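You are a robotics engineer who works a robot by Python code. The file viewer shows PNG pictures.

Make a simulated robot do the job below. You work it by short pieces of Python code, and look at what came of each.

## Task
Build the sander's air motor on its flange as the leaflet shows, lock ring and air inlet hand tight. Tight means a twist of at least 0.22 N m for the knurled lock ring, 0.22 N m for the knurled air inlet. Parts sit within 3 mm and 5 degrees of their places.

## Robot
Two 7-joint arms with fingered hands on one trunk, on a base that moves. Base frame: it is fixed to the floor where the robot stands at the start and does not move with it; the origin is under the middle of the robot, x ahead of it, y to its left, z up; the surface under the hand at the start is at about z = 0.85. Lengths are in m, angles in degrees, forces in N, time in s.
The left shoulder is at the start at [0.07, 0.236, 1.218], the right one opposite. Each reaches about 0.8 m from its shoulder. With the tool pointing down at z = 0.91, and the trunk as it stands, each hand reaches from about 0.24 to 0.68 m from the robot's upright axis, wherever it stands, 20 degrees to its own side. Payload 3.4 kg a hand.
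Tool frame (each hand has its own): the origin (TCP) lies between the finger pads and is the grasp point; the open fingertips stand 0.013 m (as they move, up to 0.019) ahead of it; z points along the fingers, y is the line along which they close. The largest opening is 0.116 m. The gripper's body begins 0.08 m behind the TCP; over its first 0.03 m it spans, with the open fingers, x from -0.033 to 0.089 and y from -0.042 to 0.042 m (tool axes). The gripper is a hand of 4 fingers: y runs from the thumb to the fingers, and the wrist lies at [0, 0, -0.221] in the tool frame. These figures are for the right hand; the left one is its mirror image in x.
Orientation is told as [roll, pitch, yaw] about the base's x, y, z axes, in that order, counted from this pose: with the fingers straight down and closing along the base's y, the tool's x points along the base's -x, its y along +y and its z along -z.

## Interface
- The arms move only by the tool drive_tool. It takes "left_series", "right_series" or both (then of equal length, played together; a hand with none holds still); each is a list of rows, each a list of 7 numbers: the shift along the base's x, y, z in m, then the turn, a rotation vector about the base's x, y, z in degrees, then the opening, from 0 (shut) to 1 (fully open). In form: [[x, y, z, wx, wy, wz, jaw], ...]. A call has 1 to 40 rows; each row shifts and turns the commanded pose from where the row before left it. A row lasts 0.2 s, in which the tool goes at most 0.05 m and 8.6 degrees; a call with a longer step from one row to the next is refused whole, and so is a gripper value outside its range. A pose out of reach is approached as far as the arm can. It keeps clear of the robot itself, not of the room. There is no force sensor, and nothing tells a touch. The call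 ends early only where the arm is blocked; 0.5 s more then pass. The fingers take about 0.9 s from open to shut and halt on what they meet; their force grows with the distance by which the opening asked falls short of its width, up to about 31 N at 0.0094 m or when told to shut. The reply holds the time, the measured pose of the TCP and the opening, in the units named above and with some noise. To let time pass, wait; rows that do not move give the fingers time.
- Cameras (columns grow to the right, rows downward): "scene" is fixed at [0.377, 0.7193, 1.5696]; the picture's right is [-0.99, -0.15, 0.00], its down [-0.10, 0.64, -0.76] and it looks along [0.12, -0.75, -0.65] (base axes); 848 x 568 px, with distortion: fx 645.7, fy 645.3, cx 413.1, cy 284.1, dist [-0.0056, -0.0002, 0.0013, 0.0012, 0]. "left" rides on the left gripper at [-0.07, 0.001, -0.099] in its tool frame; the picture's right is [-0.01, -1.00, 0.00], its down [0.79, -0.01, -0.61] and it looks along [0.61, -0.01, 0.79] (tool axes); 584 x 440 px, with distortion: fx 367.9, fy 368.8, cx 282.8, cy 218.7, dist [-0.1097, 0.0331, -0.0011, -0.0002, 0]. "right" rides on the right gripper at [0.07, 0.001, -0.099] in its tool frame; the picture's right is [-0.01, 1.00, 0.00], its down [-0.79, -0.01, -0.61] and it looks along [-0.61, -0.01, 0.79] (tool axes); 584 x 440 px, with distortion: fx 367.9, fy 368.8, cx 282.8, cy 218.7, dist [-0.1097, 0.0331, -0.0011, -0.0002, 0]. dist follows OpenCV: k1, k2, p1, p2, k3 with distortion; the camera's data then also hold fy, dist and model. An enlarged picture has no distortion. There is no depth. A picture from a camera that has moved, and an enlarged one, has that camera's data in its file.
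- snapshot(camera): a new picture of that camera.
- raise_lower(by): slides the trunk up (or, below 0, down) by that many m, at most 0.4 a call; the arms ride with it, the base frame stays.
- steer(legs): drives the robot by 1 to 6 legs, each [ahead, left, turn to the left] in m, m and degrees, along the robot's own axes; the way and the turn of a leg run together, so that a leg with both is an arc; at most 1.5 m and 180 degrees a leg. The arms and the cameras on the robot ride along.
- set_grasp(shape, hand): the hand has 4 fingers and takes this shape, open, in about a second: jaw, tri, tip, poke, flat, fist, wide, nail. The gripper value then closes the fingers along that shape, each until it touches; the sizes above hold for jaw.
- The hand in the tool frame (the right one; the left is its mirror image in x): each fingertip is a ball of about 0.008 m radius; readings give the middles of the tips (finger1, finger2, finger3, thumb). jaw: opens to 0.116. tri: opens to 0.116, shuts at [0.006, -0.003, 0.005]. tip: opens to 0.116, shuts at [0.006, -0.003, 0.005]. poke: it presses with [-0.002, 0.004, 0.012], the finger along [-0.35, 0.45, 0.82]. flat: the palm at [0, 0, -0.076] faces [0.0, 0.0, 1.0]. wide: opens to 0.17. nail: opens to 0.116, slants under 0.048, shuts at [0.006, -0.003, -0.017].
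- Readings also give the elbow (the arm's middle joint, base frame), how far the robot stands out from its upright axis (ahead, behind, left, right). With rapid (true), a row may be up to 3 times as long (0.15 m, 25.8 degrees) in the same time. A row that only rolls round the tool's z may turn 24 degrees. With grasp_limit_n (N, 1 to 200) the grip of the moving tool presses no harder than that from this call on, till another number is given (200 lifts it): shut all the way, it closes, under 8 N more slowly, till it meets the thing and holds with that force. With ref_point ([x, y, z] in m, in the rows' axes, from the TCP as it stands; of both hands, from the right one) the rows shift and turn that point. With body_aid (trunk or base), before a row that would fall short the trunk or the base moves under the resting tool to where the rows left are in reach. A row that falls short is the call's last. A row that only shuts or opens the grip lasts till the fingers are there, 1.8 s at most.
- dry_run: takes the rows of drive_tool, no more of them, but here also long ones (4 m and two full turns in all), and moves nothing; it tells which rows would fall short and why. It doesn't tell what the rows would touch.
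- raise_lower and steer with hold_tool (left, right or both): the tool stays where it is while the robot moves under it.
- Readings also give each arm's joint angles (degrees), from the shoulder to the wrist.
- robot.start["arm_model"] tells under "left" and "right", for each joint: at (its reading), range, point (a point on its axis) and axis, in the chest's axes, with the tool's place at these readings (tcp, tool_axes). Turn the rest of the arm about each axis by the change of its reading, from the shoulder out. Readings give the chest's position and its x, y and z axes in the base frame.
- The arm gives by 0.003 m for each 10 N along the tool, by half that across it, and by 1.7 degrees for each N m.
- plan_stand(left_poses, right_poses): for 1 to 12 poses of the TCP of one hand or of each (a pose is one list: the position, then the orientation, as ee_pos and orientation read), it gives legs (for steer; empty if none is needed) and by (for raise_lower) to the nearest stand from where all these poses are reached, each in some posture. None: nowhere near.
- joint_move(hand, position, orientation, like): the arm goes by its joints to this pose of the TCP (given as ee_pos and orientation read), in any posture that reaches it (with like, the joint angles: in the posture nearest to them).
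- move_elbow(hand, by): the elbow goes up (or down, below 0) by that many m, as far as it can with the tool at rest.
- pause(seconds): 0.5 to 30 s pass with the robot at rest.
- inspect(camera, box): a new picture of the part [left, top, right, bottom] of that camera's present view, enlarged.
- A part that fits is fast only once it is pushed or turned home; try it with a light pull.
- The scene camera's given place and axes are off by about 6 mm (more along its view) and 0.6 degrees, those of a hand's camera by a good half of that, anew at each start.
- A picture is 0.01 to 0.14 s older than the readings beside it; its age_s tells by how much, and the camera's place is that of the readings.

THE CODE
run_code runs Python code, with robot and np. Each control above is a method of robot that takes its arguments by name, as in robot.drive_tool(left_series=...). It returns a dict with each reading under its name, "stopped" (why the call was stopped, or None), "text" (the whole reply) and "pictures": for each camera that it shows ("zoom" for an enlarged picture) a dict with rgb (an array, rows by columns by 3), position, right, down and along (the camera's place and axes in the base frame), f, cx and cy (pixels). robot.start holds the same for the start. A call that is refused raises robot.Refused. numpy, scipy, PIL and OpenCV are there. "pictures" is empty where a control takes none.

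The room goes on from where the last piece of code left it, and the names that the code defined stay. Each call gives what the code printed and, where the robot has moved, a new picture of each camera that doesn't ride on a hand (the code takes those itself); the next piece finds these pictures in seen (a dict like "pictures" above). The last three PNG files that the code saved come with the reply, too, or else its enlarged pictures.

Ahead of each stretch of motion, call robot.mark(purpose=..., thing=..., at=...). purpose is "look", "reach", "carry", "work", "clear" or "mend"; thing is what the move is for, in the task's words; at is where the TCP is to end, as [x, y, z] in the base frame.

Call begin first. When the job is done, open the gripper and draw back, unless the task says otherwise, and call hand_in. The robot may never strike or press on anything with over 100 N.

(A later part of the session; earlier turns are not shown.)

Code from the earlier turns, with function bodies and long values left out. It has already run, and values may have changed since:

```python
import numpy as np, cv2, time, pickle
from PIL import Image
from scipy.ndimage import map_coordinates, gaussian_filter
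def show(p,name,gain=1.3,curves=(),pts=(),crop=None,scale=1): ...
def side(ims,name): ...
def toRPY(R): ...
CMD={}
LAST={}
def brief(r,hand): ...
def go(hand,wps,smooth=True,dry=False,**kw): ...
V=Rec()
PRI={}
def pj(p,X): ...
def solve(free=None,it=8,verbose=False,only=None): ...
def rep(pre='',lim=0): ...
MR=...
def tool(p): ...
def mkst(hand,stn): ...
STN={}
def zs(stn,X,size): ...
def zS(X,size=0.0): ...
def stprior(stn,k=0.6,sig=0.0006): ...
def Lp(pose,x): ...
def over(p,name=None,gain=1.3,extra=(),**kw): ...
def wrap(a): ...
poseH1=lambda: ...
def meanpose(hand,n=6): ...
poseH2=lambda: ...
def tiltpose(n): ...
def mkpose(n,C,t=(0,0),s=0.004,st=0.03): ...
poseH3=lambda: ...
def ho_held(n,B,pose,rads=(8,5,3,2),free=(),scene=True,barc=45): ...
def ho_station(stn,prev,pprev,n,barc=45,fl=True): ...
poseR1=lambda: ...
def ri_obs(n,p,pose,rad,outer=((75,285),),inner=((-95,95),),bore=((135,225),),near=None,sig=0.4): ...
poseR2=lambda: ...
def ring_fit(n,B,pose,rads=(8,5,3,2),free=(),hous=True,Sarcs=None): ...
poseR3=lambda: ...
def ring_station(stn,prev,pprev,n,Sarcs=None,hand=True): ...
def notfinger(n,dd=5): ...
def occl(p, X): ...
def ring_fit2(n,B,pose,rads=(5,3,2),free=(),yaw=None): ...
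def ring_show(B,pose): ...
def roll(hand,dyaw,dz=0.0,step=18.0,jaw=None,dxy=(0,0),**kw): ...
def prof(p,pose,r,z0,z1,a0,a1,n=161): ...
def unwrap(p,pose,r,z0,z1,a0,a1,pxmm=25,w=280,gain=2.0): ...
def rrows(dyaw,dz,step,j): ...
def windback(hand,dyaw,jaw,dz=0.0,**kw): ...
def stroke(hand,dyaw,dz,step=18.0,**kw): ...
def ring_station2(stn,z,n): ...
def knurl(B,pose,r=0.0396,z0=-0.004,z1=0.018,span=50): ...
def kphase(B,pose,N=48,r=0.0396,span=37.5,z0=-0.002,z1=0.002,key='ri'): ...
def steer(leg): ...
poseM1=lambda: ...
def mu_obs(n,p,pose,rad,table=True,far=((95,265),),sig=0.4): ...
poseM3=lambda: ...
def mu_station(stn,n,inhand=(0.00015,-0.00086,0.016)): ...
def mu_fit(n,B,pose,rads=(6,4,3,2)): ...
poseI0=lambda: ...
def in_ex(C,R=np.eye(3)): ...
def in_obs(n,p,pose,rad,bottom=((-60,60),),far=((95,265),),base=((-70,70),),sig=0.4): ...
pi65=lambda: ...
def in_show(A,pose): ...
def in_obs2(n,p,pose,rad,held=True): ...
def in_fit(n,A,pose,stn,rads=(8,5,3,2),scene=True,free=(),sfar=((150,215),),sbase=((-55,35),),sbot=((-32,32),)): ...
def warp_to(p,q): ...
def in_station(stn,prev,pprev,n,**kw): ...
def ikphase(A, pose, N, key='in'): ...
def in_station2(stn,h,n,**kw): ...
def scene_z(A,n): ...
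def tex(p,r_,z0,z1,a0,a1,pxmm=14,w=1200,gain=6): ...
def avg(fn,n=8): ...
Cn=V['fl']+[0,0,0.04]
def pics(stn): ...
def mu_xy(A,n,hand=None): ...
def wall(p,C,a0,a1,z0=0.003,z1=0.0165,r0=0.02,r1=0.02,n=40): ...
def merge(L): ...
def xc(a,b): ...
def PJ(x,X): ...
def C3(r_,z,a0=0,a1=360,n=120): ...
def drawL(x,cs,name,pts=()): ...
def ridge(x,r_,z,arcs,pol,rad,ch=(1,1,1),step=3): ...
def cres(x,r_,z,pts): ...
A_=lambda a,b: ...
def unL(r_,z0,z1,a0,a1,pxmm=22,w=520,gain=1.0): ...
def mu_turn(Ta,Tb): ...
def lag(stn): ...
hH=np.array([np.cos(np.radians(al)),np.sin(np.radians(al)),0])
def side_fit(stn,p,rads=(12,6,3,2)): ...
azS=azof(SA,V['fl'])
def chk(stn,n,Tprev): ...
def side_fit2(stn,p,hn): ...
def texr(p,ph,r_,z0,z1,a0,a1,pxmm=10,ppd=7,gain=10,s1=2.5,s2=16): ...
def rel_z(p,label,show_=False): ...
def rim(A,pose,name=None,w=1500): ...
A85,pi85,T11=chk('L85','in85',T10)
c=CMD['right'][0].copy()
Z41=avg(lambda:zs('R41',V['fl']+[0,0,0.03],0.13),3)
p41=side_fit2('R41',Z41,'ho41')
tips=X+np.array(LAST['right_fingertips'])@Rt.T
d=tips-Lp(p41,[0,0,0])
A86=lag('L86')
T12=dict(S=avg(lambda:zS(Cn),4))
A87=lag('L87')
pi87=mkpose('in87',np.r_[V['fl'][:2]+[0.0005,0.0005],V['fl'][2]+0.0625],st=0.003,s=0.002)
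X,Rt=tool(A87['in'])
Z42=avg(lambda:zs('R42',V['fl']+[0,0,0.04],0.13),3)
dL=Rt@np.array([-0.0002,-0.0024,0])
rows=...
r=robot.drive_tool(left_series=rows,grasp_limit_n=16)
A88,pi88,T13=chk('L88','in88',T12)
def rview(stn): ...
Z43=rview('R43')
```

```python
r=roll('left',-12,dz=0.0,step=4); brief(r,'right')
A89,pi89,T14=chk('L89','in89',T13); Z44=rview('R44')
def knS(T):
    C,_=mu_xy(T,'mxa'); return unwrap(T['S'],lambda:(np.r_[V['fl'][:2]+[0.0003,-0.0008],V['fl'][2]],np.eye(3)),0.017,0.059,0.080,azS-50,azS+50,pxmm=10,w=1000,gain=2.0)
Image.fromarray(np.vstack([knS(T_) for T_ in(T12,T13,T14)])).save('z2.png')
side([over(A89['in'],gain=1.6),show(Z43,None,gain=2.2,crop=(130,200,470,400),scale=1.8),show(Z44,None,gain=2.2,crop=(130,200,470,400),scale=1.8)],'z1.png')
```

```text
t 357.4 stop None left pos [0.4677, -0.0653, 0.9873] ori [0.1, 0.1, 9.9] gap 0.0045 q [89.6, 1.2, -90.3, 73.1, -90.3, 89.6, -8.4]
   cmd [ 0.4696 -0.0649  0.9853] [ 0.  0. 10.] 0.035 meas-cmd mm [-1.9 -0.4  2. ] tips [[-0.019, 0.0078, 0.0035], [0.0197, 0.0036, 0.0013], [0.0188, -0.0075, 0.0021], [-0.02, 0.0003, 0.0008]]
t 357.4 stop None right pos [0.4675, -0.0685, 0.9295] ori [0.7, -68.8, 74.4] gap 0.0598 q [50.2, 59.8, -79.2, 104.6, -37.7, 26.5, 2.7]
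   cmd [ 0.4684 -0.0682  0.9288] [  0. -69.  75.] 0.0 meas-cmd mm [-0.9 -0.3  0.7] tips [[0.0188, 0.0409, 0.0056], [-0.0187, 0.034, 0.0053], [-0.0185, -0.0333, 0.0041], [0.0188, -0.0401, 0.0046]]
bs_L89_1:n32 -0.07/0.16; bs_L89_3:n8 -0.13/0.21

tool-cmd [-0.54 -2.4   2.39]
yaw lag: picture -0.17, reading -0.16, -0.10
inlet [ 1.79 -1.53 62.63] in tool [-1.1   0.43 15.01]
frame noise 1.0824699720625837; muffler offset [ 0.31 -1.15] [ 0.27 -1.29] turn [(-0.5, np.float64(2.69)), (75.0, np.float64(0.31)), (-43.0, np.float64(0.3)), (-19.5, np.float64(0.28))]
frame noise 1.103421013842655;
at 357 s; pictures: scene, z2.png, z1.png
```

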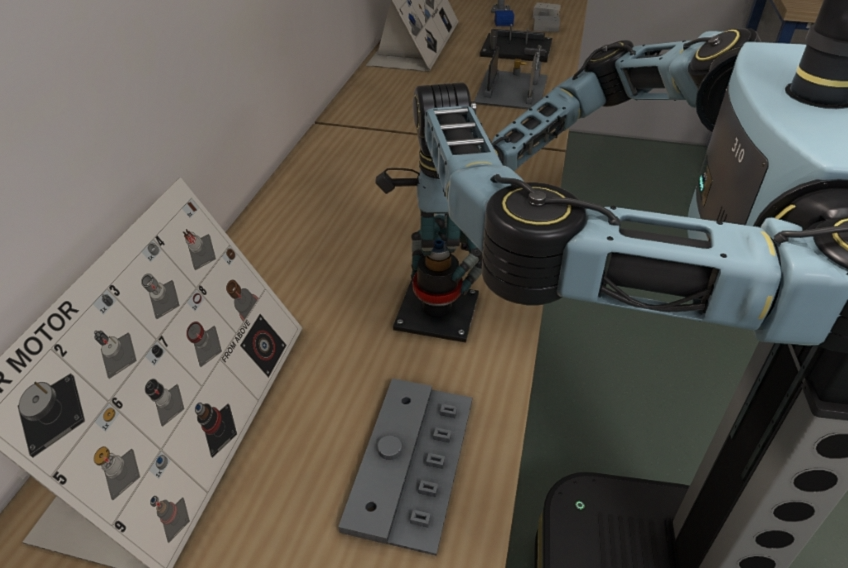

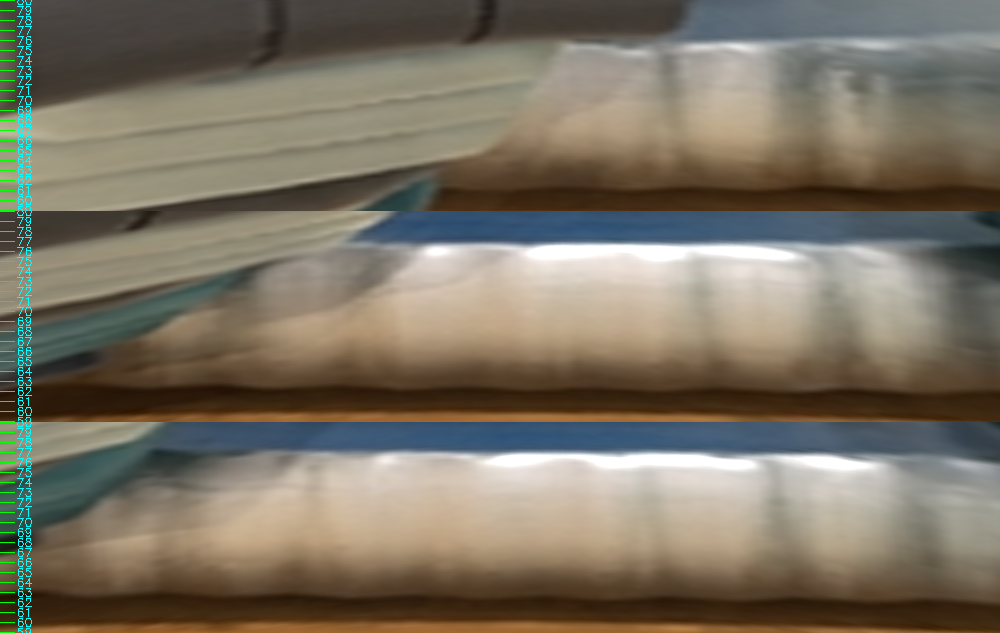

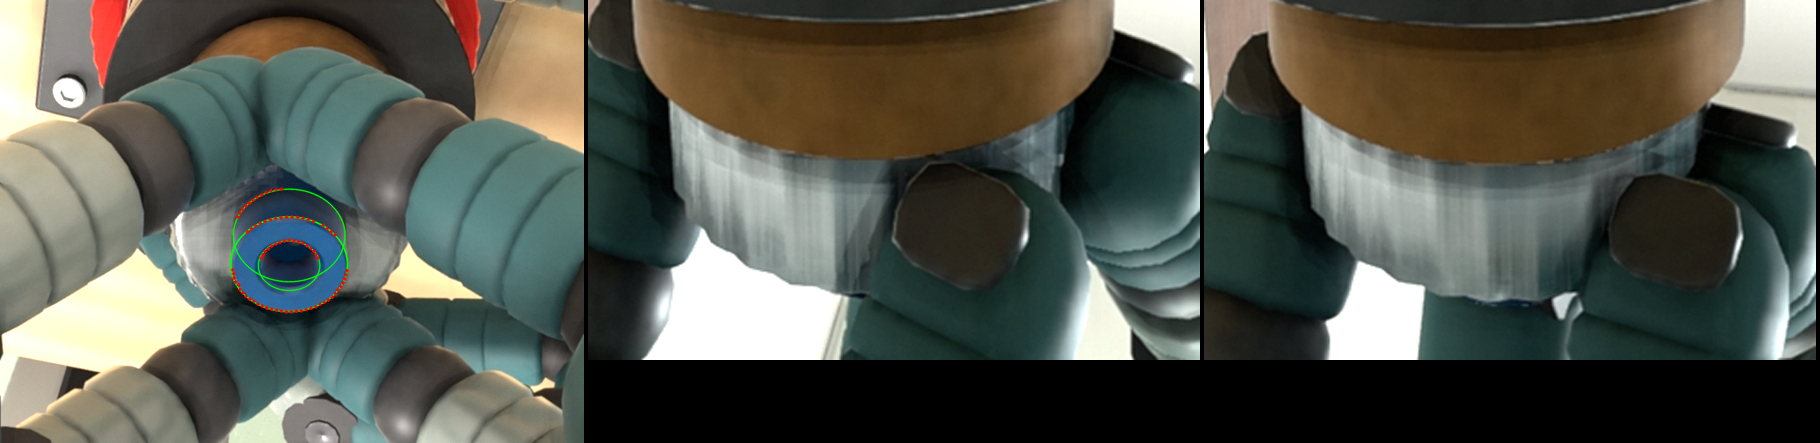

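```python
for k,v in LAST.items():
    if k not in ('pictures','text'): print(k, v)
from PIL import Image
p=robot.snapshot(camera='left')['pictures']['left']; Image.fromarray(p['rgb']).save('l.png')
p=robot.snapshot(camera='right')['pictures']['right']; Image.fromarray(p['rgb']).save('r.png')
S=avg(lambda:zS(Cn),4); Image.fromarray(np.clip(S['rgb']*1.3,0,255).astype(np.uint8)).save('s.png')
```

```text
stopped None
time 357.4
left_ee_pos [0.4677, -0.0653, 0.9873]
left_orientation [0.1, 0.1, 9.9]
left_finger_gap 0.0045
left_shape jaw
left_fingertips [[-0.019, 0.0078, 0.0035], [0.0197, 0.0036, 0.0013], [0.0188, -0.0075, 0.0021], [-0.02, 0.0003, 0.0008]]
left_joint angles [89.6, 1.2, -90.3, 73.1, -90.3, 89.6, -8.4]
left_elbow [0.3421, 0.2122, 1.2136]
right_ee_pos [0.4675, -0.0685, 0.9295]
right_orientation [0.7, -68.8, 74.4]
right_finger_gap 0.0598
right_shape jaw
right_fingertips [[0.0188, 0.0409, 0.0056], [-0.0187, 0.034, 0.0053], [-0.0185, -0.0333, 0.0041], [0.0188, -0.0401, 0.0046]]
right_joint angles [50.2, 59.8, -79.2, 104.6, -37.7, 26.5, 2.7]
right_elbow [0.1945, -0.4566, 1.1146]
trunk travel left (down, up) [-0.72, 0.22]
robot x, y, heading [-0.0043, -0.0022, 0.4]
stands out [0.564, 0.263, 0.29, 0.528]
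chest position [0.0019, -0.0006, 1.2149]
chest axes [[1.0, 0.0033, -0.0026], [-0.0033, 1.0, 0.001], [0.0026, -0.0009, 1.0]]
left joints allow a turn about the tool's z of [160.0, -180.0]
right joints allow a turn about the tool's z of [230.0, -190.0]
frame noise 1.0815581623999628;
at 357 s; pictures: l.png, r.png, s.png
```

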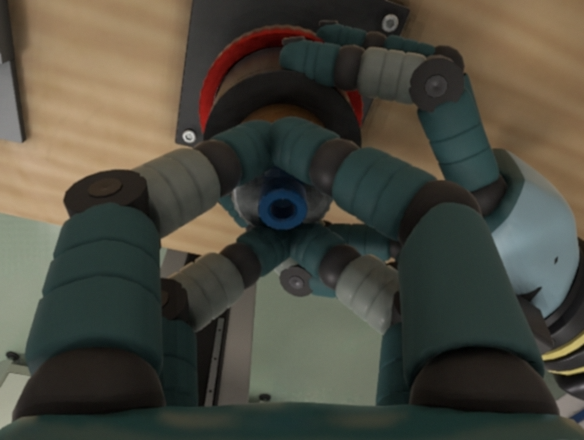

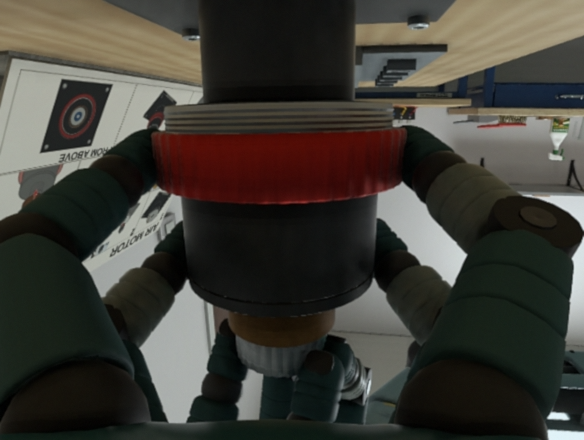

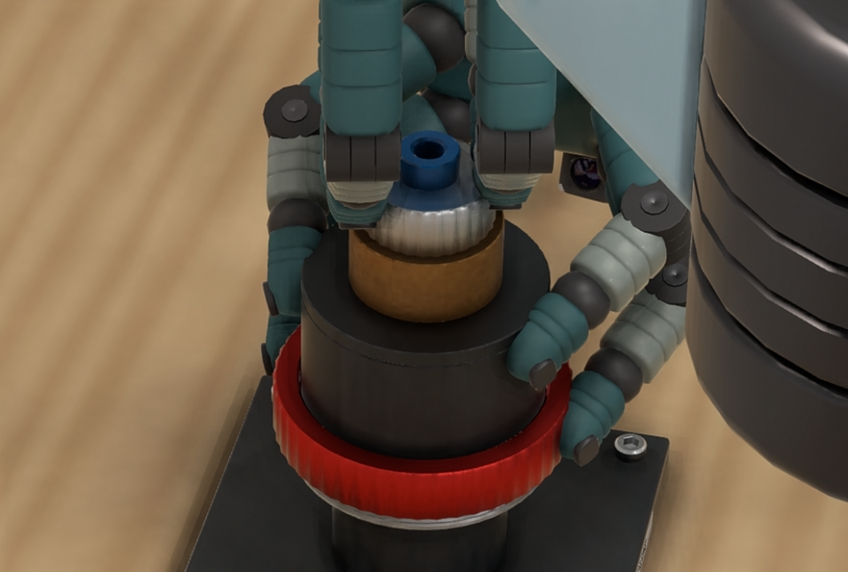

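```python
KN=np.array([0.4701,-0.0650])
def pinchpos(yaw,z=0.9853): return np.r_[KN+0.019*np.array([np.cos(np.radians(yaw)),np.sin(np.radians(yaw))]),z]
tgt=pinchpos(10); d=tgt-CMD['left'][0]
rows=[[0,0,0,0,0,0,0.36]]+[[float(d[0]*a),float(d[1]*a),0.,0,0,0,0.36] for a in (0.25,0.5,0.25)]
print(robot.dry_run(left_series=rows)['text'][:300])
robot.mark(purpose='mend',thing='air inlet',at=[float(x) for x in tgt])
r=robot.drive_tool(left_series=rows); CMD['left'][0]=tgt; CMD['left'][2]=0.36; brief(r,'left')
print(r['left_fingertips'], r['right_fingertips'], r['right_ee_pos'], r['right_orientation'])
p=robot.snapshot(camera='left')['pictures']['left']; Image.fromarray(p['rgb']).save('l.png')
p=robot.snapshot(camera='right')['pictures']['right']; Image.fromarray(p['rgb']).save('r.png')
S=avg(lambda:zS(Cn),4); Image.fromarray(np.clip(S['rgb']*1.3,0,255).astype(np.uint8)).save('s.png')
```

```text
every row is in reach
left fingertips at the last pose, as now bent (base frame): [[0.504, -0.052, 0.983], [0.467, -0.064, 0.985], [0.469, -0.073, 0.984], [0.506, -0.061, 0.985]]
t 359.3 stop None left pos [0.4855, -0.0652, 0.9863] ori [0.2, 0.4, 9.7] gap 0.0428 q [89.5, -0.4, -90.3, 67.3, -90.1, 89.7, -12.7]
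   cmd [ 0.4888 -0.0617  0.9853] [ 0.  0. 10.] 0.36 meas-cmd mm [-3.3 -3.5  1. ] tips [[-0.019, 0.0293, 0.0044], [0.0192, 0.028, 0.005], [0.0187, -0.0287, 0.0044], [-0.0194, -0.0296, 0.005]]
[[-0.019, 0.0293, 0.0044], [0.0192, 0.028, 0.005], [0.0187, -0.0287, 0.0044], [-0.0194, -0.0296, 0.005]] [[0.0188, 0.0409, 0.0056], [-0.0192, 0.0326, 0.0053], [-0.0185, -0.0333, 0.0041], [0.0188, -0.0401, 0.0046]] [0.4677, -0.0684, 0.9295] [0.6, -68.8, 74.4]
frame noise 1.0824064180193653;
at 359 s; pictures: scene, l.png, r.png, s.png
```

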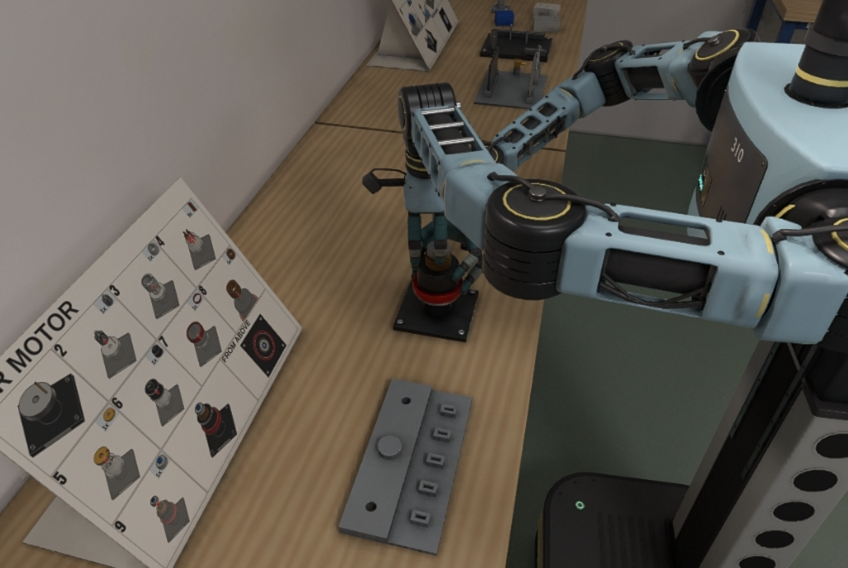

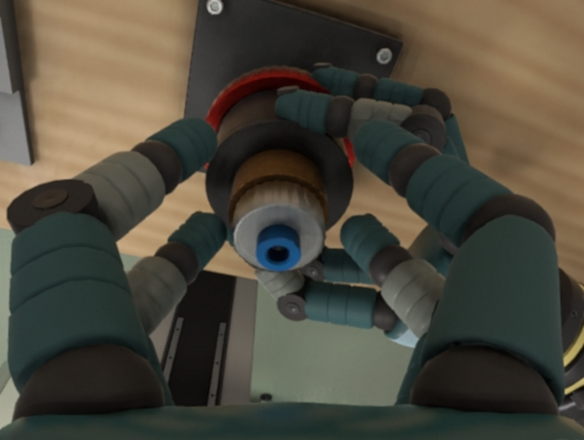

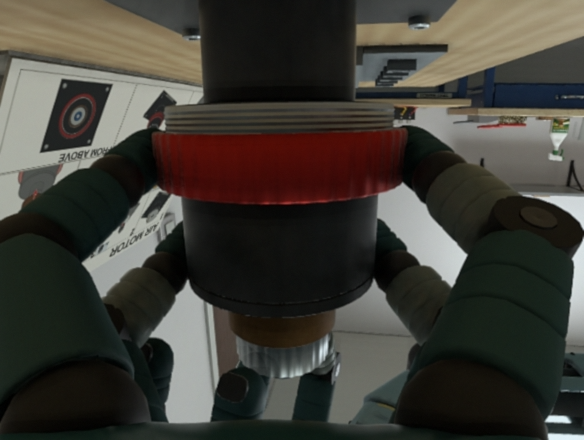

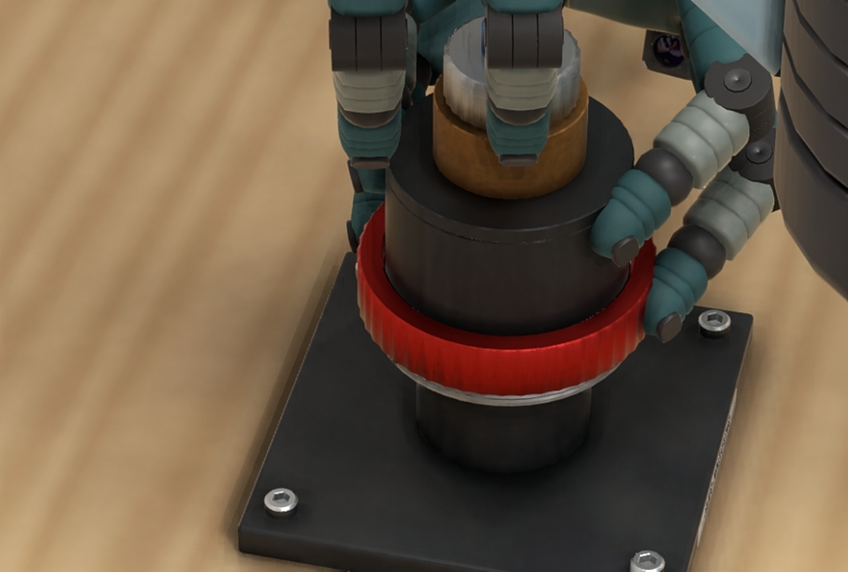

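```python
S=robot.snapshot(camera='scene')['pictures']['scene']
A90,po90,T15=chk('L90','in90',T14)
Image.fromarray(np.clip(A90['in']['rgb']*1.2,0,255).astype(np.uint8)).save('l.png')
Image.fromarray(np.clip(T15['S']['rgb']*1.3,0,255).astype(np.uint8)).save('s.png')
p=robot.snapshot(camera='left'); print({k:v for k,v in p.items() if k not in('pictures',)})
```

```text
bs_L90_1:n23 -0.00/0.05; bs_L90_3:n8 -0.09/0.09

tool-cmd [-0.72 -3.07  1.45]
yaw lag: picture -0.25, reading -0.25, -0.30
inlet [ 1.93 -1.1  62.22] in tool [17.85  1.61 14.63]
frame noise 1.0821843824133193; muffler offset [ 0.27 -1.29] [ 0.31 -1.34] turn [(-0.5, np.float64(1.93)), (43.0, np.float64(0.4)), (-44.0, np.float64(0.28)), (75.5, np.float64(0.24))]
{'stopped': None, 'text': 'taken', 'taken': ''}
at 359 s; pictures: l.png, s.png
```

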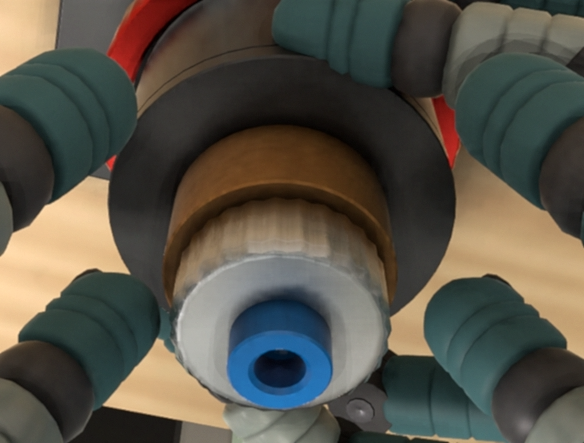

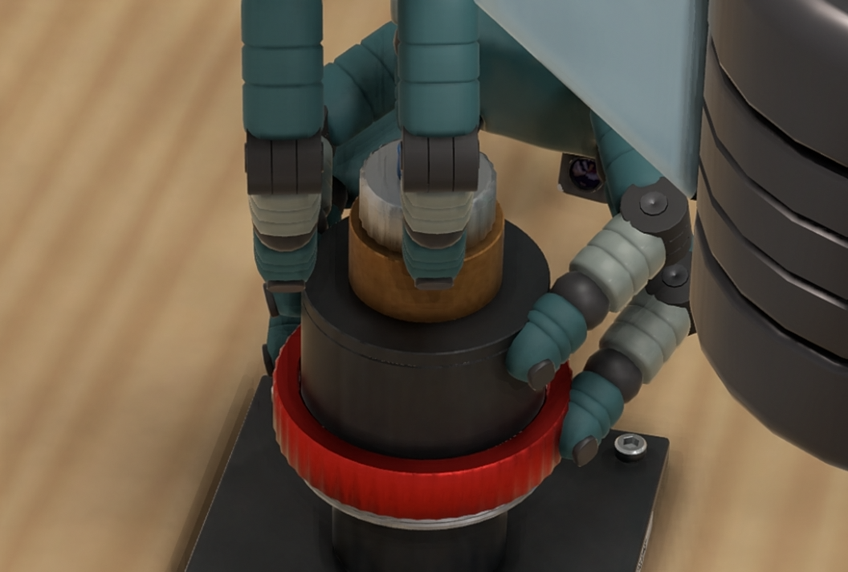

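```python
dd=np.array([0.0008,0.0018,-0.0013]); tgt=CMD['left'][0]+dd
robot.mark(purpose='reach',thing='air inlet',at=[float(x) for x in tgt])
rows=[[float(dd[0]),float(dd[1]),float(dd[2]),0,0,0,0.36],[0,0,0,0,0,0,0.0]]+[[0,0,0,0,0,0,0.0]]*3
r=robot.drive_tool(left_series=rows,grasp_limit_n=24); CMD['left'][0]=tgt; CMD['left'][2]=0.0; brief(r,'left')
print(r['right_fingertips'], r['right_ee_pos'], r['right_orientation'])
A91,po91,T16=chk('L91','in91',T15)
Image.fromarray(np.clip(A91['in']['rgb']*1.2,0,255).astype(np.uint8)).save('l.png')
Image.fromarray(np.clip(T16['S']['rgb']*1.3,0,255).astype(np.uint8)).save('s.png')
p=robot.snapshot(camera='right')['pictures']['right']; Image.fromarray(p['rgb']).save('r.png')
```

```text
t 365.1 stop None left pos [0.4876, -0.0628, 0.9849] ori [-0.1, 0.2, 9.8] gap 0.0066 q [89.3, 0.0, -90.5, 67.6, -90.4, 89.4, -12.8]
   cmd [ 0.4896 -0.0599  0.984 ] [ 0.  0. 10.] 0.0 meas-cmd mm [-2.  -2.9  0.9] tips [[-0.018, 0.0054, 0.0037], [0.0196, 0.0203, 0.0045], [0.0192, -0.0199, 0.004], [-0.0195, -0.0019, 0.0036]]
[[0.0188, 0.0409, 0.0056], [-0.0187, 0.0343, 0.0047], [-0.0188, -0.0318, 0.0051], [0.0188, -0.0401, 0.0046]] [0.4678, -0.0683, 0.9295] [0.5, -68.8, 74.5]
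bs_L91_1:n29 -0.01/0.08; bs_L91_3:n7 -0.06/0.06

tool-cmd [-0.48 -2.5   0.5 ]
yaw lag: picture -0.21, reading -0.21, -0.20
inlet [ 0.75 -1.01 62.45] in tool [20.46 -0.25 12.13]
frame noise 1.0981115861579893; muffler offset [ 0.31 -1.34] [ 0.15 -1.27] turn [(0.0, np.float64(1.72)), (-77.0, np.float64(0.29)), (-50.0, np.float64(0.26)), (20.0, np.float64(0.21))]
at 373 s; pictures: scene, l.png, s.png, r.png
```

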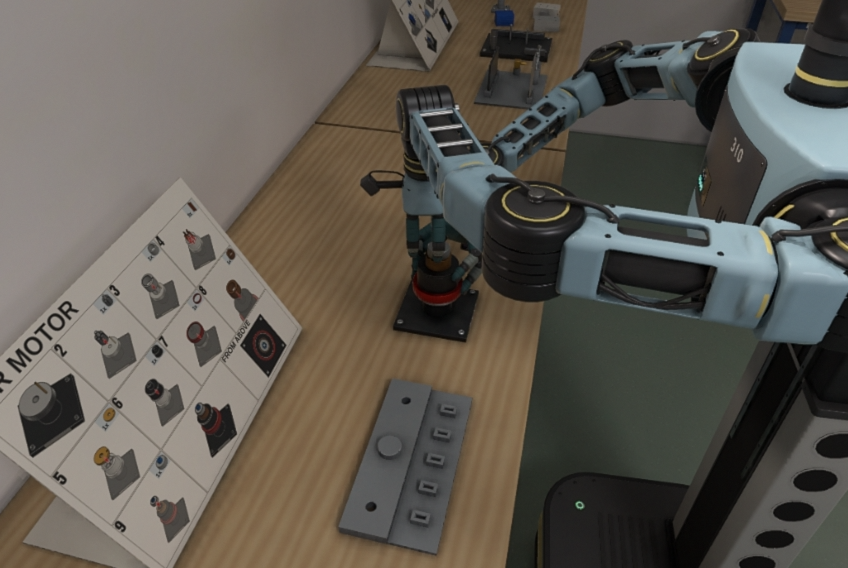

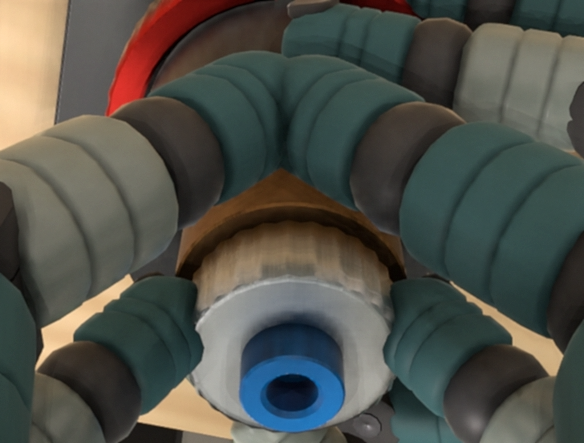

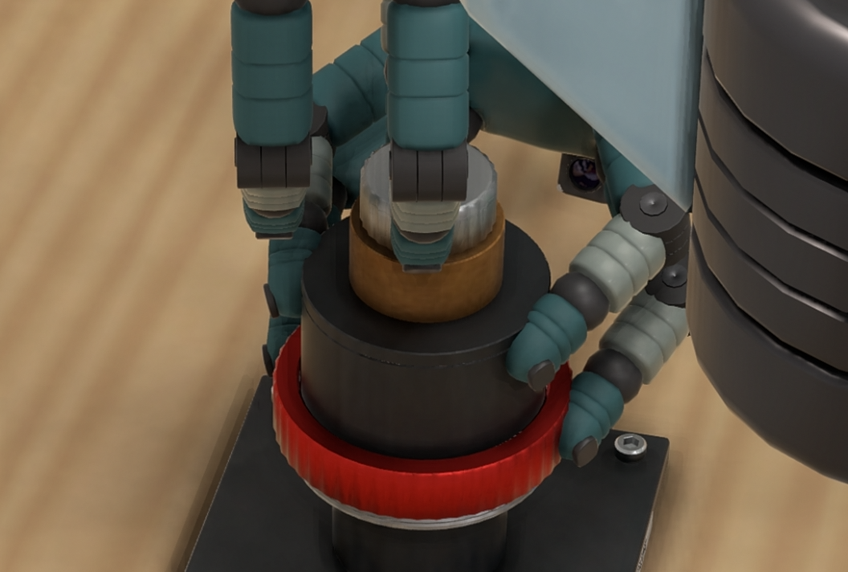

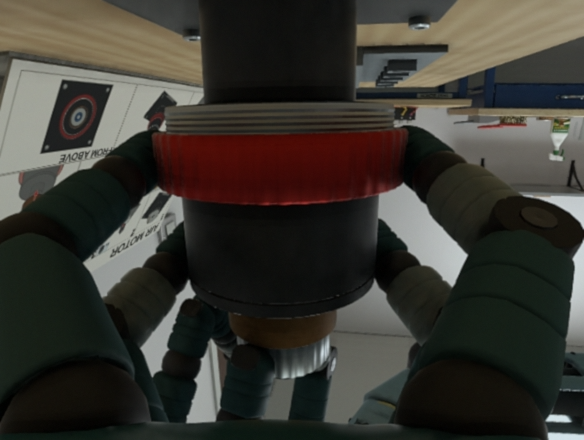

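```python
RP=0.0197
def twist(dy,step=6.0,dz=0.0,**kw):
    y0=np.radians(CMD['left'][1][2]); ref=-RP*np.array([np.cos(y0),np.sin(y0),0.]); y1=y0+np.radians(dy)
    new=CMD['left'][0]+ref+RP*np.array([np.cos(y1),np.sin(y1),0.])+[0,0,dz]
    r=robot.drive_tool(left_series=rrows(dy,dz,step,CMD['left'][2]),ref_point=[float(x) for x in ref],**kw)
    CMD['left'][0]=new; CMD['left'][1]=CMD['left'][1]+[0,0,dy]; brief(r,'left'); print('right',r['right_fingertips'], r['right_ee_pos'], r['right_orientation']); return r
R45=rview('R45')
y1=np.radians(-5); robot.mark(purpose='work',thing='air inlet',at=[float(x) for x in CMD['left'][0]-RP*np.array([np.cos(np.radians(10))-np.cos(y1),np.sin(np.radians(10))-np.sin(y1),0])])
r=twist(-15)
A92,po92,T17=chk('L92','in92',T16)
R46=rview('R46')
u8=lambda a,g=1.0:np.clip(np.asarray(a,float)*g,0,255).astype(np.uint8)
Image.fromarray(np.hstack([u8(A91['in']['rgb'],1.2),u8(A92['in']['rgb'],1.2)])).save('l.png')
Image.fromarray(np.hstack([u8(T16['S']['rgb'],1.3),u8(T17['S']['rgb'],1.3)])).save('s.png')
Image.fromarray(np.hstack([u8(R45['rgb'],2),u8(R46['rgb'],2)])).save('r.png')
```

```text
frame noise 2.7837277837571537; t 378.5 stop None left pos [0.4892, -0.0671, 0.9849] ori [0.2, 0.4, -5.0] gap 0.0074 q [89.5, -1.2, -90.4, 66.0, -90.2, 89.6, -28.0]
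   cmd [ 0.4898 -0.065   0.984 ] [ 0.  0. -5.] 0.0 meas-cmd mm [-0.6 -2.1  0.9] tips [[-0.0189, 0.0066, 0.0043], [0.0193, 0.0179, 0.0035], [0.0196, -0.0179, 0.003], [-0.0191, 0.0021, -0.0002]]
right [[0.0186, 0.0421, 0.0037], [-0.0185, 0.0352, 0.0042], [-0.0195, -0.0318, 0.0036], [0.0185, -0.0395, 0.0049]] [0.4672, -0.0691, 0.9278] [0.6, -68.8, 74.3]
bs_L92_1:n27 -0.02/0.03; bs_L92_3:n7 -0.08/0.10

tool-cmd [ 0.19 -2.02  1.84]
yaw lag: picture -0.11, reading -0.11, 0.00
inlet [-0.86 -0.17 62.48] in tool [22.68 -0.26 13.46]
frame noise 1.0968323493172705; muffler offset [ 0.15 -1.27] [-0.49 -0.77] turn [(-2.5, np.float64(2.05)), (103.5, np.float64(0.23)), (15.5, np.float64(0.21)), (48.0, np.float64(0.2))]
frame noise 2.4392960642515376;
at 388 s; pictures: scene, l.png, s.png, r.png
```

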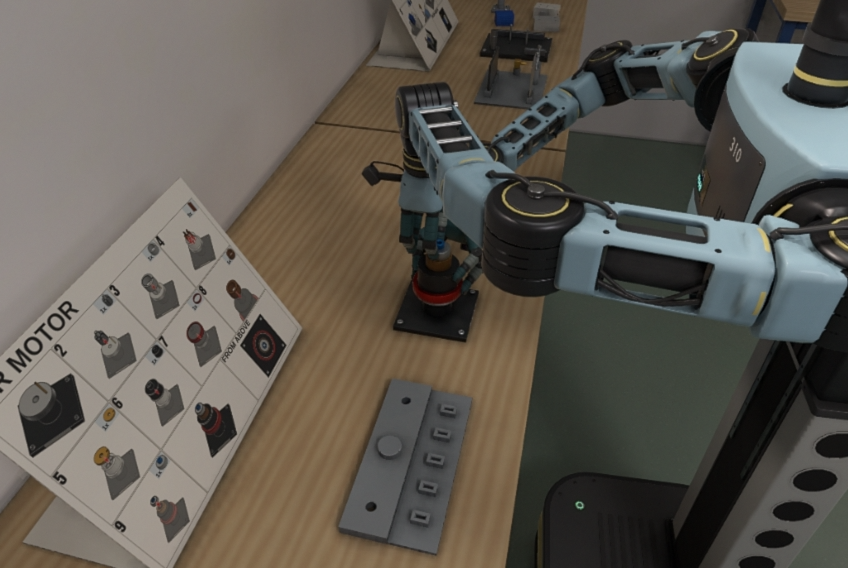

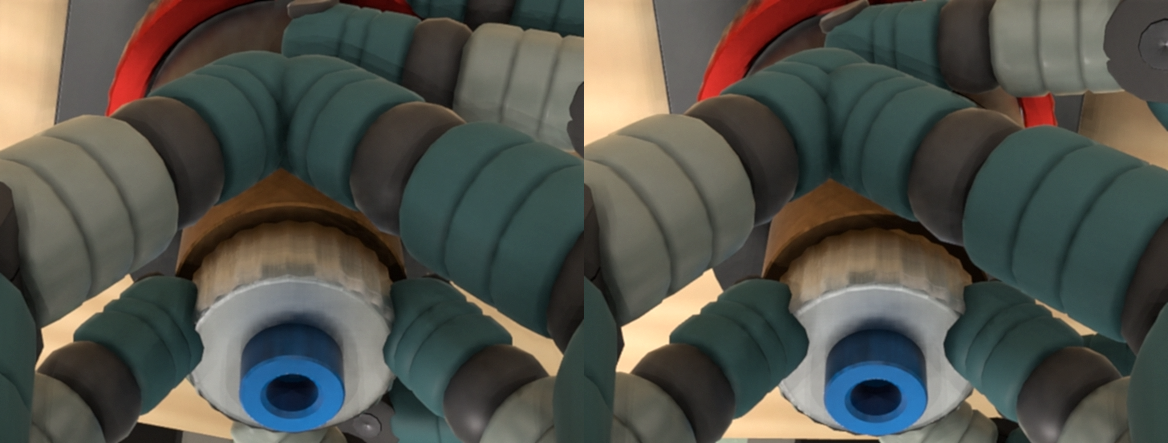

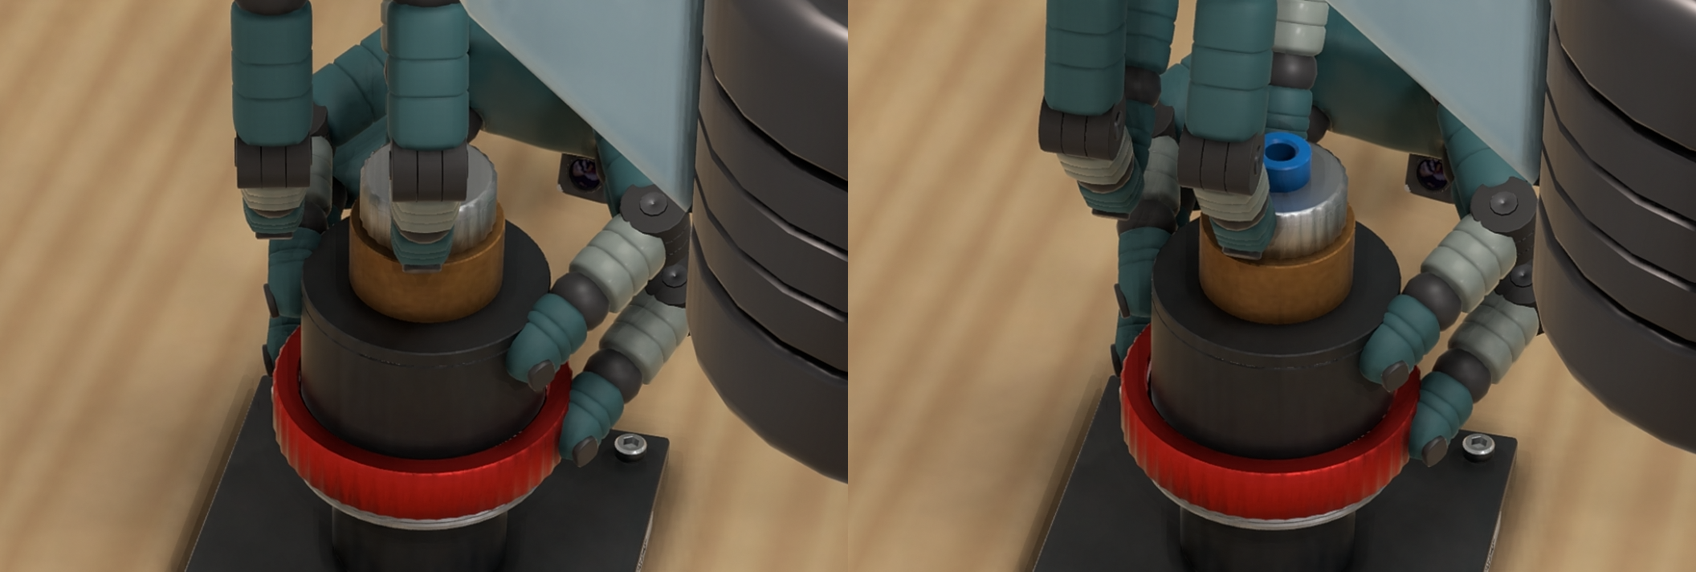

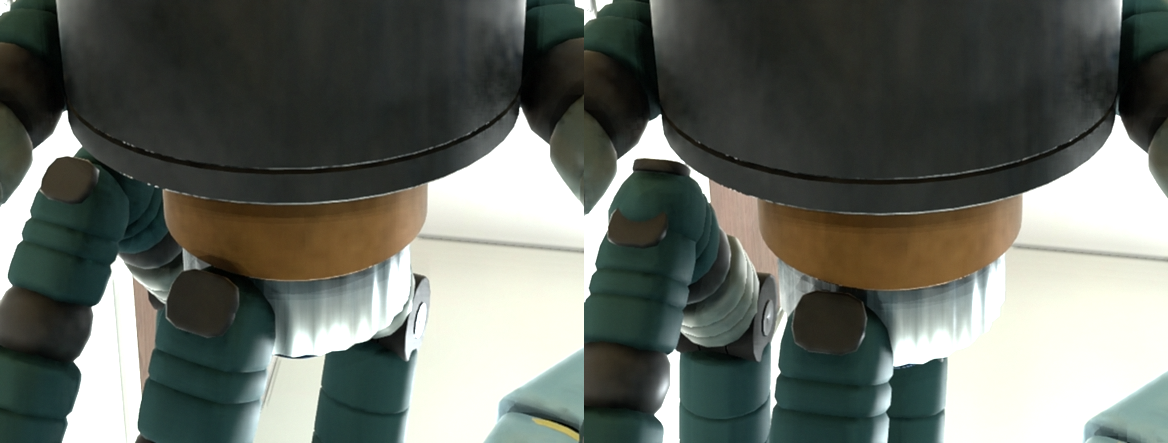

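```python
def polar(p,C,r0,r1,z0,z1,a0,a1,n=80,ppd=6):
    a=np.radians(np.arange(a0,a1,1/ppd)); t=np.linspace(0,1,n)[:,None]; rr=r0+(r1-r0)*t
    Q=np.stack([rr*np.cos(a),rr*np.sin(a),z0+(z1-z0)*t+0*a],-1).reshape(-1,3)+C; q=pj(p,Q).reshape(n,len(a),2).astype(np.float32)
    return cv2.remap(p['rgb'].astype(np.float32),q[...,0],q[...,1],cv2.INTER_CUBIC)
def enh(im,s=12,g=6):
    L=np.log(im.sum(2)+3); h=gaussian_filter(L,1.0)-gaussian_filter(L,s); return np.clip(128+255*g*h,0,255).astype(np.uint8)
print(V['inH'],V['inD'],V['inK'],V['in91'],V['in92'])
ims=[]
for A,n in((A91,'in91'),(A92,'in92')):
    C=V[n][:3]; im=polar(A['in'],C,0.0168,0.0168,0.0145,-0.002,-90,100,n=140); ims.append(u8(im,1.5))
for A,n in((A91,'in91'),(A92,'in92')):
    C=V[n][:3]; im=polar(A['in'],C,0.0168,0.0168,0.0145,-0.002,-90,100,n=140); ims.append(np.repeat(enh(im,14,2)[...,None],3,2))
for A,n in((A91,'in91'),(A92,'in92')):
    C=V[n][:3]; im=polar(A['in'],C,0.008,0.018,V['inK'][1],V['inK'][1],-90,100,n=120); ims.append(np.repeat(enh(im,10,6)[...,None],3,2))
Image.fromarray(np.vstack(ims)).save('l.png')
ims=[]
for T,n in((T14,'in91'),(T15,'in91'),(T16,'in91'),(T17,'in92')):
    ims.append(knS(T))
Image.fromarray(np.vstack(ims)).save('s.png')
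```

```text
[0.0142 0.0213] [0.0169 0.008  0.0042] [ 0.0165 -0.0006] [ 0.469  -0.0661  0.9724  0.0014 -0.0013] [ 0.4674 -0.0653  0.9725  0.0015 -0.0017]
at 388 s; pictures: l.png, s.png
```

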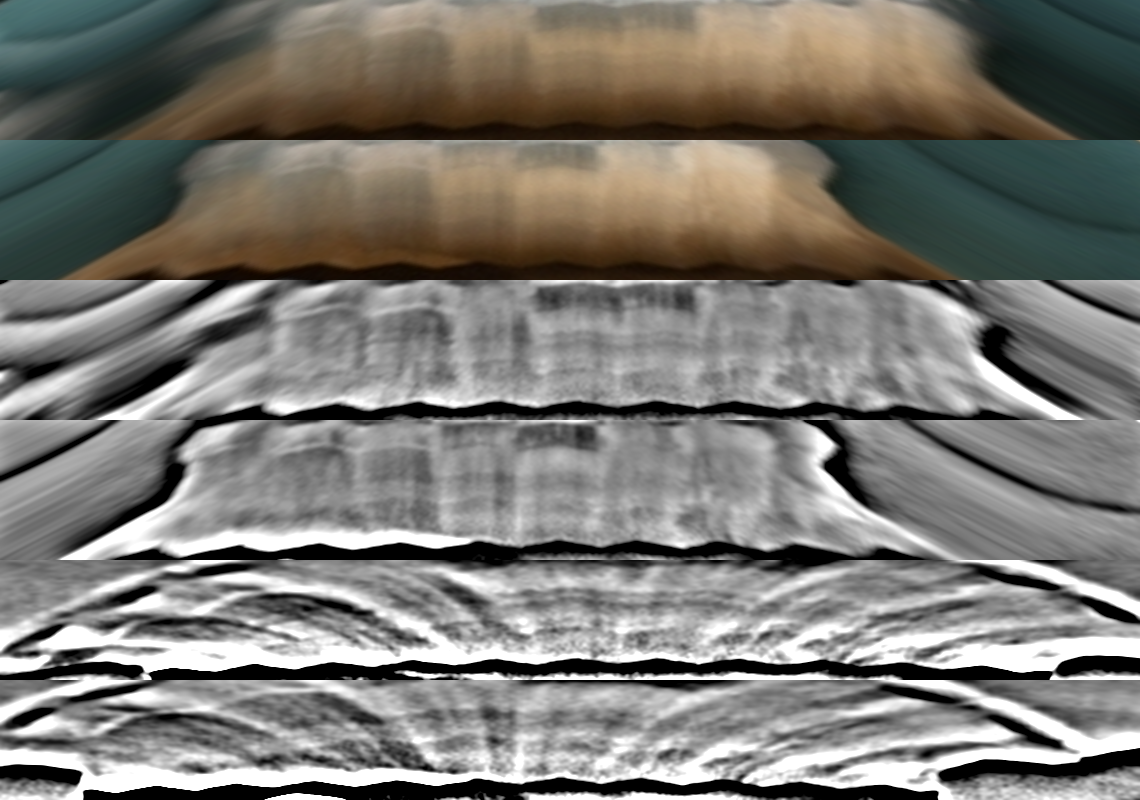

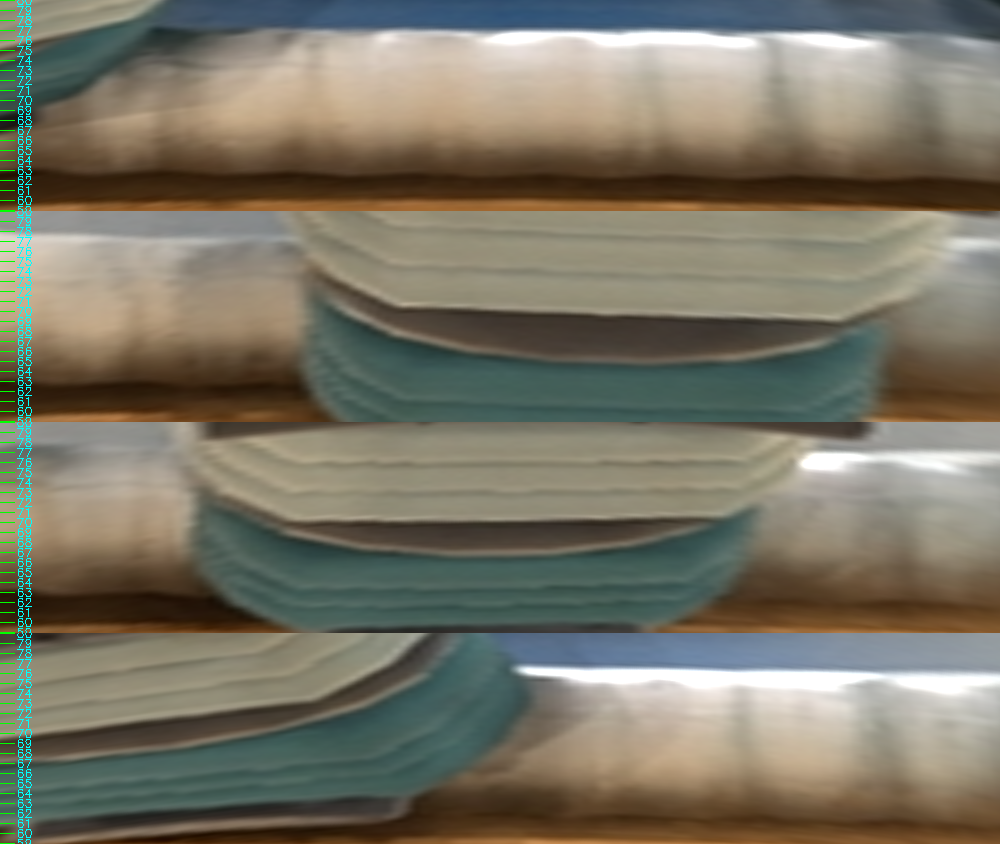

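```python
print(R45.keys())
for nm,p_,h in(('R45',R45,'right'),('R46',R46,'right')):
    b=STN[nm]['base']; print(nm,np.round(b['position'],4),np.round(toRPY(b['R']@MR[h].T),2), b.get('age_s'))
for nm in('R41','R42','R43','R44'):
    if nm in STN: b=STN[nm]['base']; print(nm,np.round(b['position'],4),np.round(toRPY(b['R']@MR['right'].T),2))
for nm in sorted([k for k in STN if k.startswith('L') and k[1:].isdigit() and int(k[1:])>=78],key=lambda k:int(k[1:])):
    b=STN[nm]['base']; c=STN[nm]['cmd']; Rt=b['R']@MR['left'].T; X=np.array(b['position'])-Rt@np.array([-0.07,0.001,-0.099])
    print(nm,'cmd',np.round(c[0],4),np.round(c[1],1),round(c[2],3) if len(c)>2 else '', 'err',np.round((X-c[0])*1e3,2),np.round([wrap(a) for a in toRPY(Rt)-c[1]],2))
for k,v in LAST.items():
    if k not in ('pictures','text'): print(k, v)
for h in('left','right'):
    P=[robot.snapshot(camera=h)['pictures'][h] for i in range(5)]
    for p_ in P:
        R_=np.c_[p_['right'],p_['down'],p_['along']]; print(h,np.round(p_['position'],4),np.round(toRPY(R_@MR[h].T),2))
```

```text
dict_keys(['position', 'right', 'down', 'along', 'f', 'cx', 'cy', 'age_s', 'rgb', 'cam', 'st', 'R', 'o'])
R45 [ 0.4369 -0.1797  0.9001] [  0.68 -68.62  74.25] 0.126
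R46 [ 0.4364 -0.1811  0.9007] [  0.71 -68.61  74.32] 0.112
R41 [ 0.437  -0.1813  0.9   ] [  0.47 -69.22  74.32]
R42 [ 0.4369 -0.1809  0.9001] [  0.46 -69.19  74.33]
R43 [ 0.4371 -0.1813  0.9   ] [  0.68 -69.    74.2 ]
R44 [ 0.4362 -0.1804  0.9013] [  0.8  -68.82  74.3 ]
Traceback (most recent call last):
  File "code199", line 8, in <module>
    print(nm,'cmd',np.round(c[0],4),np.round(c[1],1),round(c[2],3) if len(c)>2 else '', 'err',np.round((X-c[0])*1e3,2),np.round([wrap(a) for a in toRPY(Rt)-c[1]],2))
                                                     ~~~~~^^^^^^^^
TypeError: type numpy.ndarray doesn't define __round__ method
at 388 s; pictures: none, as the robot has not moved
```

```python
for nm in sorted([k for k in STN if k.startswith('L') and k[1:].isdigit() and int(k[1:])>=74],key=lambda k:int(k[1:])):
    b=STN[nm]['base']; c=STN[nm]['cmd']; Rt=b['R']@MR['left'].T; X=np.array(b['position'])-Rt@np.array([-0.07,0.001,-0.099])
    print(nm,'cmd',np.round(c[0],4),np.round(c[1],1), 'err',np.round((X-c[0])*1e3,2),np.round([wrap(a) for a in toRPY(Rt)-c[1]],2), np.round(V['st_'+nm]*1e3,2))
for k,v in LAST.items():
    if k not in ('pictures','text'): print(k, v)
for h in('left','right'):
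    P=[robot.snapshot(camera=h)['pictures'][h] for i in range(5)]
    for p_ in P:
        R_=np.c_[p_['right'],p_['down'],p_['along']]; print(h,np.round(p_['position'],4),np.round(toRPY(R_@MR[h].T),2))
```

```text
L74 cmd [ 0.4685 -0.0627  0.9867] [   0.    0. -142.] err [-1.61 -0.92 -0.28] [-0.    0.3   0.08] [ 1.75 -1.09  0.49  1.68 -0.56 -0.9 ]
L75 cmd [ 0.4685 -0.0627  0.9867] [   0.    0. -149.] err [-0.16 -0.65 -0.29] [ 0.31  0.21 -0.09] [-0.07 -1.04  0.68  1.71 -0.38  1.92]
L76 cmd [ 0.4685 -0.0627  0.9871] [  0.   0. 183.] err [-1.27 -0.2  -0.31] [-0.25  0.11 -0.16] [ 0.77 -1.85  0.81 -0.37 -0.06  0.31]
L77 cmd [ 0.4685 -0.0627  0.9837] [   0.    0. -142.] err [-1.28 -1.04  0.86] [ 0.09  0.17 -0.19] [ 0.97 -1.33  0.36  0.33 -1.64  1.2 ]
L78 cmd [ 0.4685 -0.0627  0.9858] [  0.   0. 120.] err [-2.46  0.15 -1.03] [ 0.07 -0.15  0.  ] [ 1.96 -2.77  2.22 -0.84  0.06 -0.02]
L79 cmd [ 0.4685 -0.0627  0.9805] [ 0.  0. 50.] err [-1.88 -0.73  1.56] [-0.11  0.01 -0.09] [ 0.2  -1.54  0.38  1.46  2.61  1.23]
L80 cmd [ 0.4685 -0.0627  0.9855] [  0.   0. 105.] err [-1.97 -1.35 -1.21] [ 0.    0.19 -0.2 ] [0.74 1.   1.97 0.   0.11 0.11]
L81 cmd [ 0.4685 -0.0627  0.9839] [ 0.  0. 80.] err [-0.61 -0.36  0.46] [ 0.3   0.34 -0.19] [-0.2   0.3   0.47  0.02  0.18  0.68]
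L82 cmd [ 0.4685 -0.0627  0.9839] [ 0.  0. 10.] err [-0.07 -1.18 -0.05] [ 0.1   0.   -0.33] [-0.08 -0.72  0.17 -0.43 -0.05  0.6 ]
L83 cmd [ 0.4685 -0.0627  0.9839] [  0.   0. -65.] err [-0.43 -2.29 -0.07] [ 0.17  0.07 -0.3 ] [ 0.27  0.58 -0.26 -0.33  0.06 -0.09]
L84 cmd [ 0.4685 -0.0627  0.9839] [   0.    0. -143.] err [-2.67 -1.25  0.49] [-0.03  0.03 -0.15] [ 2.33 -1.54  2.08 -0.38 -0.04 -0.46]
L85 cmd [ 0.4685 -0.0627  0.9852] [ 0.  0. 22.] err [-1.34 -1.07 -0.54] [ 0.25  0.01 -0.51] [ 0.72 -1.85  0.97 -0.74 -0.05 -0.19]
L86 cmd [ 0.4685 -0.0627  0.9852] [ 0.  0. 22.] err [-0.58  0.7   0.29] [ 0.2   0.04 -0.57] [ 0.42 -0.33 -0.14  0.03 -0.04  0.33]
L87 cmd [ 0.4685 -0.0627  0.9852] [ 0.  0. 22.] err [-0.5   1.15  0.32] [ 0.17  0.06 -0.59] [ 0.34 -1.01 -0.08 -0.07 -0.11  0.11]
L88 cmd [ 0.4696 -0.0649  0.9852] [ 0.  0. 22.] err [-0.73  0.76 -0.16] [ 0.2  -0.   -0.46] [-0.6  -0.8   0.96 -0.06  0.21 -0.29]
L89 cmd [ 0.4696 -0.0649  0.9852] [ 0.  0. 10.] err [-1.16 -0.28  2.35] [ 0.19  0.08 -0.16] [ 0.62 -2.12  0.04 -0.71 -0.16 -0.21]
L90 cmd [ 0.4888 -0.0617  0.9853] [ 0.  0. 10.] err [-1.68 -1.81  0.47] [ 0.13  0.3  -0.25] [ 0.97 -1.26  0.98 -0.76  0.02 -0.07]
L91 cmd [ 0.4896 -0.0599  0.984 ] [ 0.  0. 10.] err [-1.13 -2.91 -1.54] [ 0.14  0.22 -0.21] [ 0.66  0.41  2.04 -0.5  -0.04  0.04]
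L92 cmd [ 0.4898 -0.065   0.984 ] [ 0.  0. -5.] err [ 0.98 -2.56  1.55] [ 0.14  0.29 -0.1 ] [-0.79  0.54  0.29 -0.35 -0.04 -0.08]
stopped None
time 378.5
left_ee_pos [0.4892, -0.0671, 0.9849]
left_orientation [0.2, 0.4, -5.0]
left_finger_gap 0.0074
left_shape jaw
left_fingertips [[-0.0189, 0.0066, 0.0043], [0.0193, 0.0179, 0.0035], [0.0196, -0.0179, 0.003], [-0.0191, 0.0021, -0.0002]]
left_joint angles [89.5, -1.2, -90.4, 66.0, -90.2, 89.6, -28.0]
left_elbow [0.3414, 0.2039, 1.2137]
right_ee_pos [0.4672, -0.0691, 0.9278]
right_orientation [0.6, -68.8, 74.3]
right_finger_gap 0.059
right_shape jaw
right_fingertips [[0.0186, 0.0421, 0.0037], [-0.0185, 0.0352, 0.0042], [-0.0195, -0.0318, 0.0036], [0.0185, -0.0395, 0.0049]]
right_joint angles [50.3, 60.0, -79.4, 104.9, -37.9, 26.2, 2.8]
right_elbow [0.1977, -0.4581, 1.1161]
trunk travel left (down, up) [-0.72, 0.22]
robot x, y, heading [-0.0042, -0.0022, 0.4]
stands out [0.587, 0.263, 0.288, 0.529]
chest position [0.0045, -0.0019, 1.2142]
chest axes [[1.0, 0.0033, -0.0043], [-0.0033, 1.0, 0.0017], [0.0043, -0.0017, 1.0]]
left joints allow a turn about the tool's z of [140.0, -200.0]
right joints allow a turn about the tool's z of [230.0, -190.0]
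left [ 0.5611 -0.0731  1.0842] [ 0.13  0.29 -5.11]
left [ 0.5611 -0.0731  1.0842] [ 0.13  0.29 -5.11]
left [ 0.5611 -0.0731  1.0842] [ 0.13  0.29 -5.11]
left [ 0.5611 -0.0731  1.0842] [ 0.13  0.29 -5.11]
left [ 0.5611 -0.0731  1.0842] [ 0.13  0.29 -5.11]
right [ 0.4364 -0.1811  0.9007] [  0.71 -68.61  74.31]
right [ 0.4364 -0.1811  0.9007] [  0.71 -68.61  74.32]
right [ 0.4364 -0.1811  0.9007] [  0.71 -68.61  74.32]
right [ 0.4364 -0.1811  0.9007] [  0.71 -68.61  74.32]
right [ 0.4364 -0.1811  0.9007] [  0.71 -68.61  74.32]
at 394 s; pictures: none, as the robot has not moved
```

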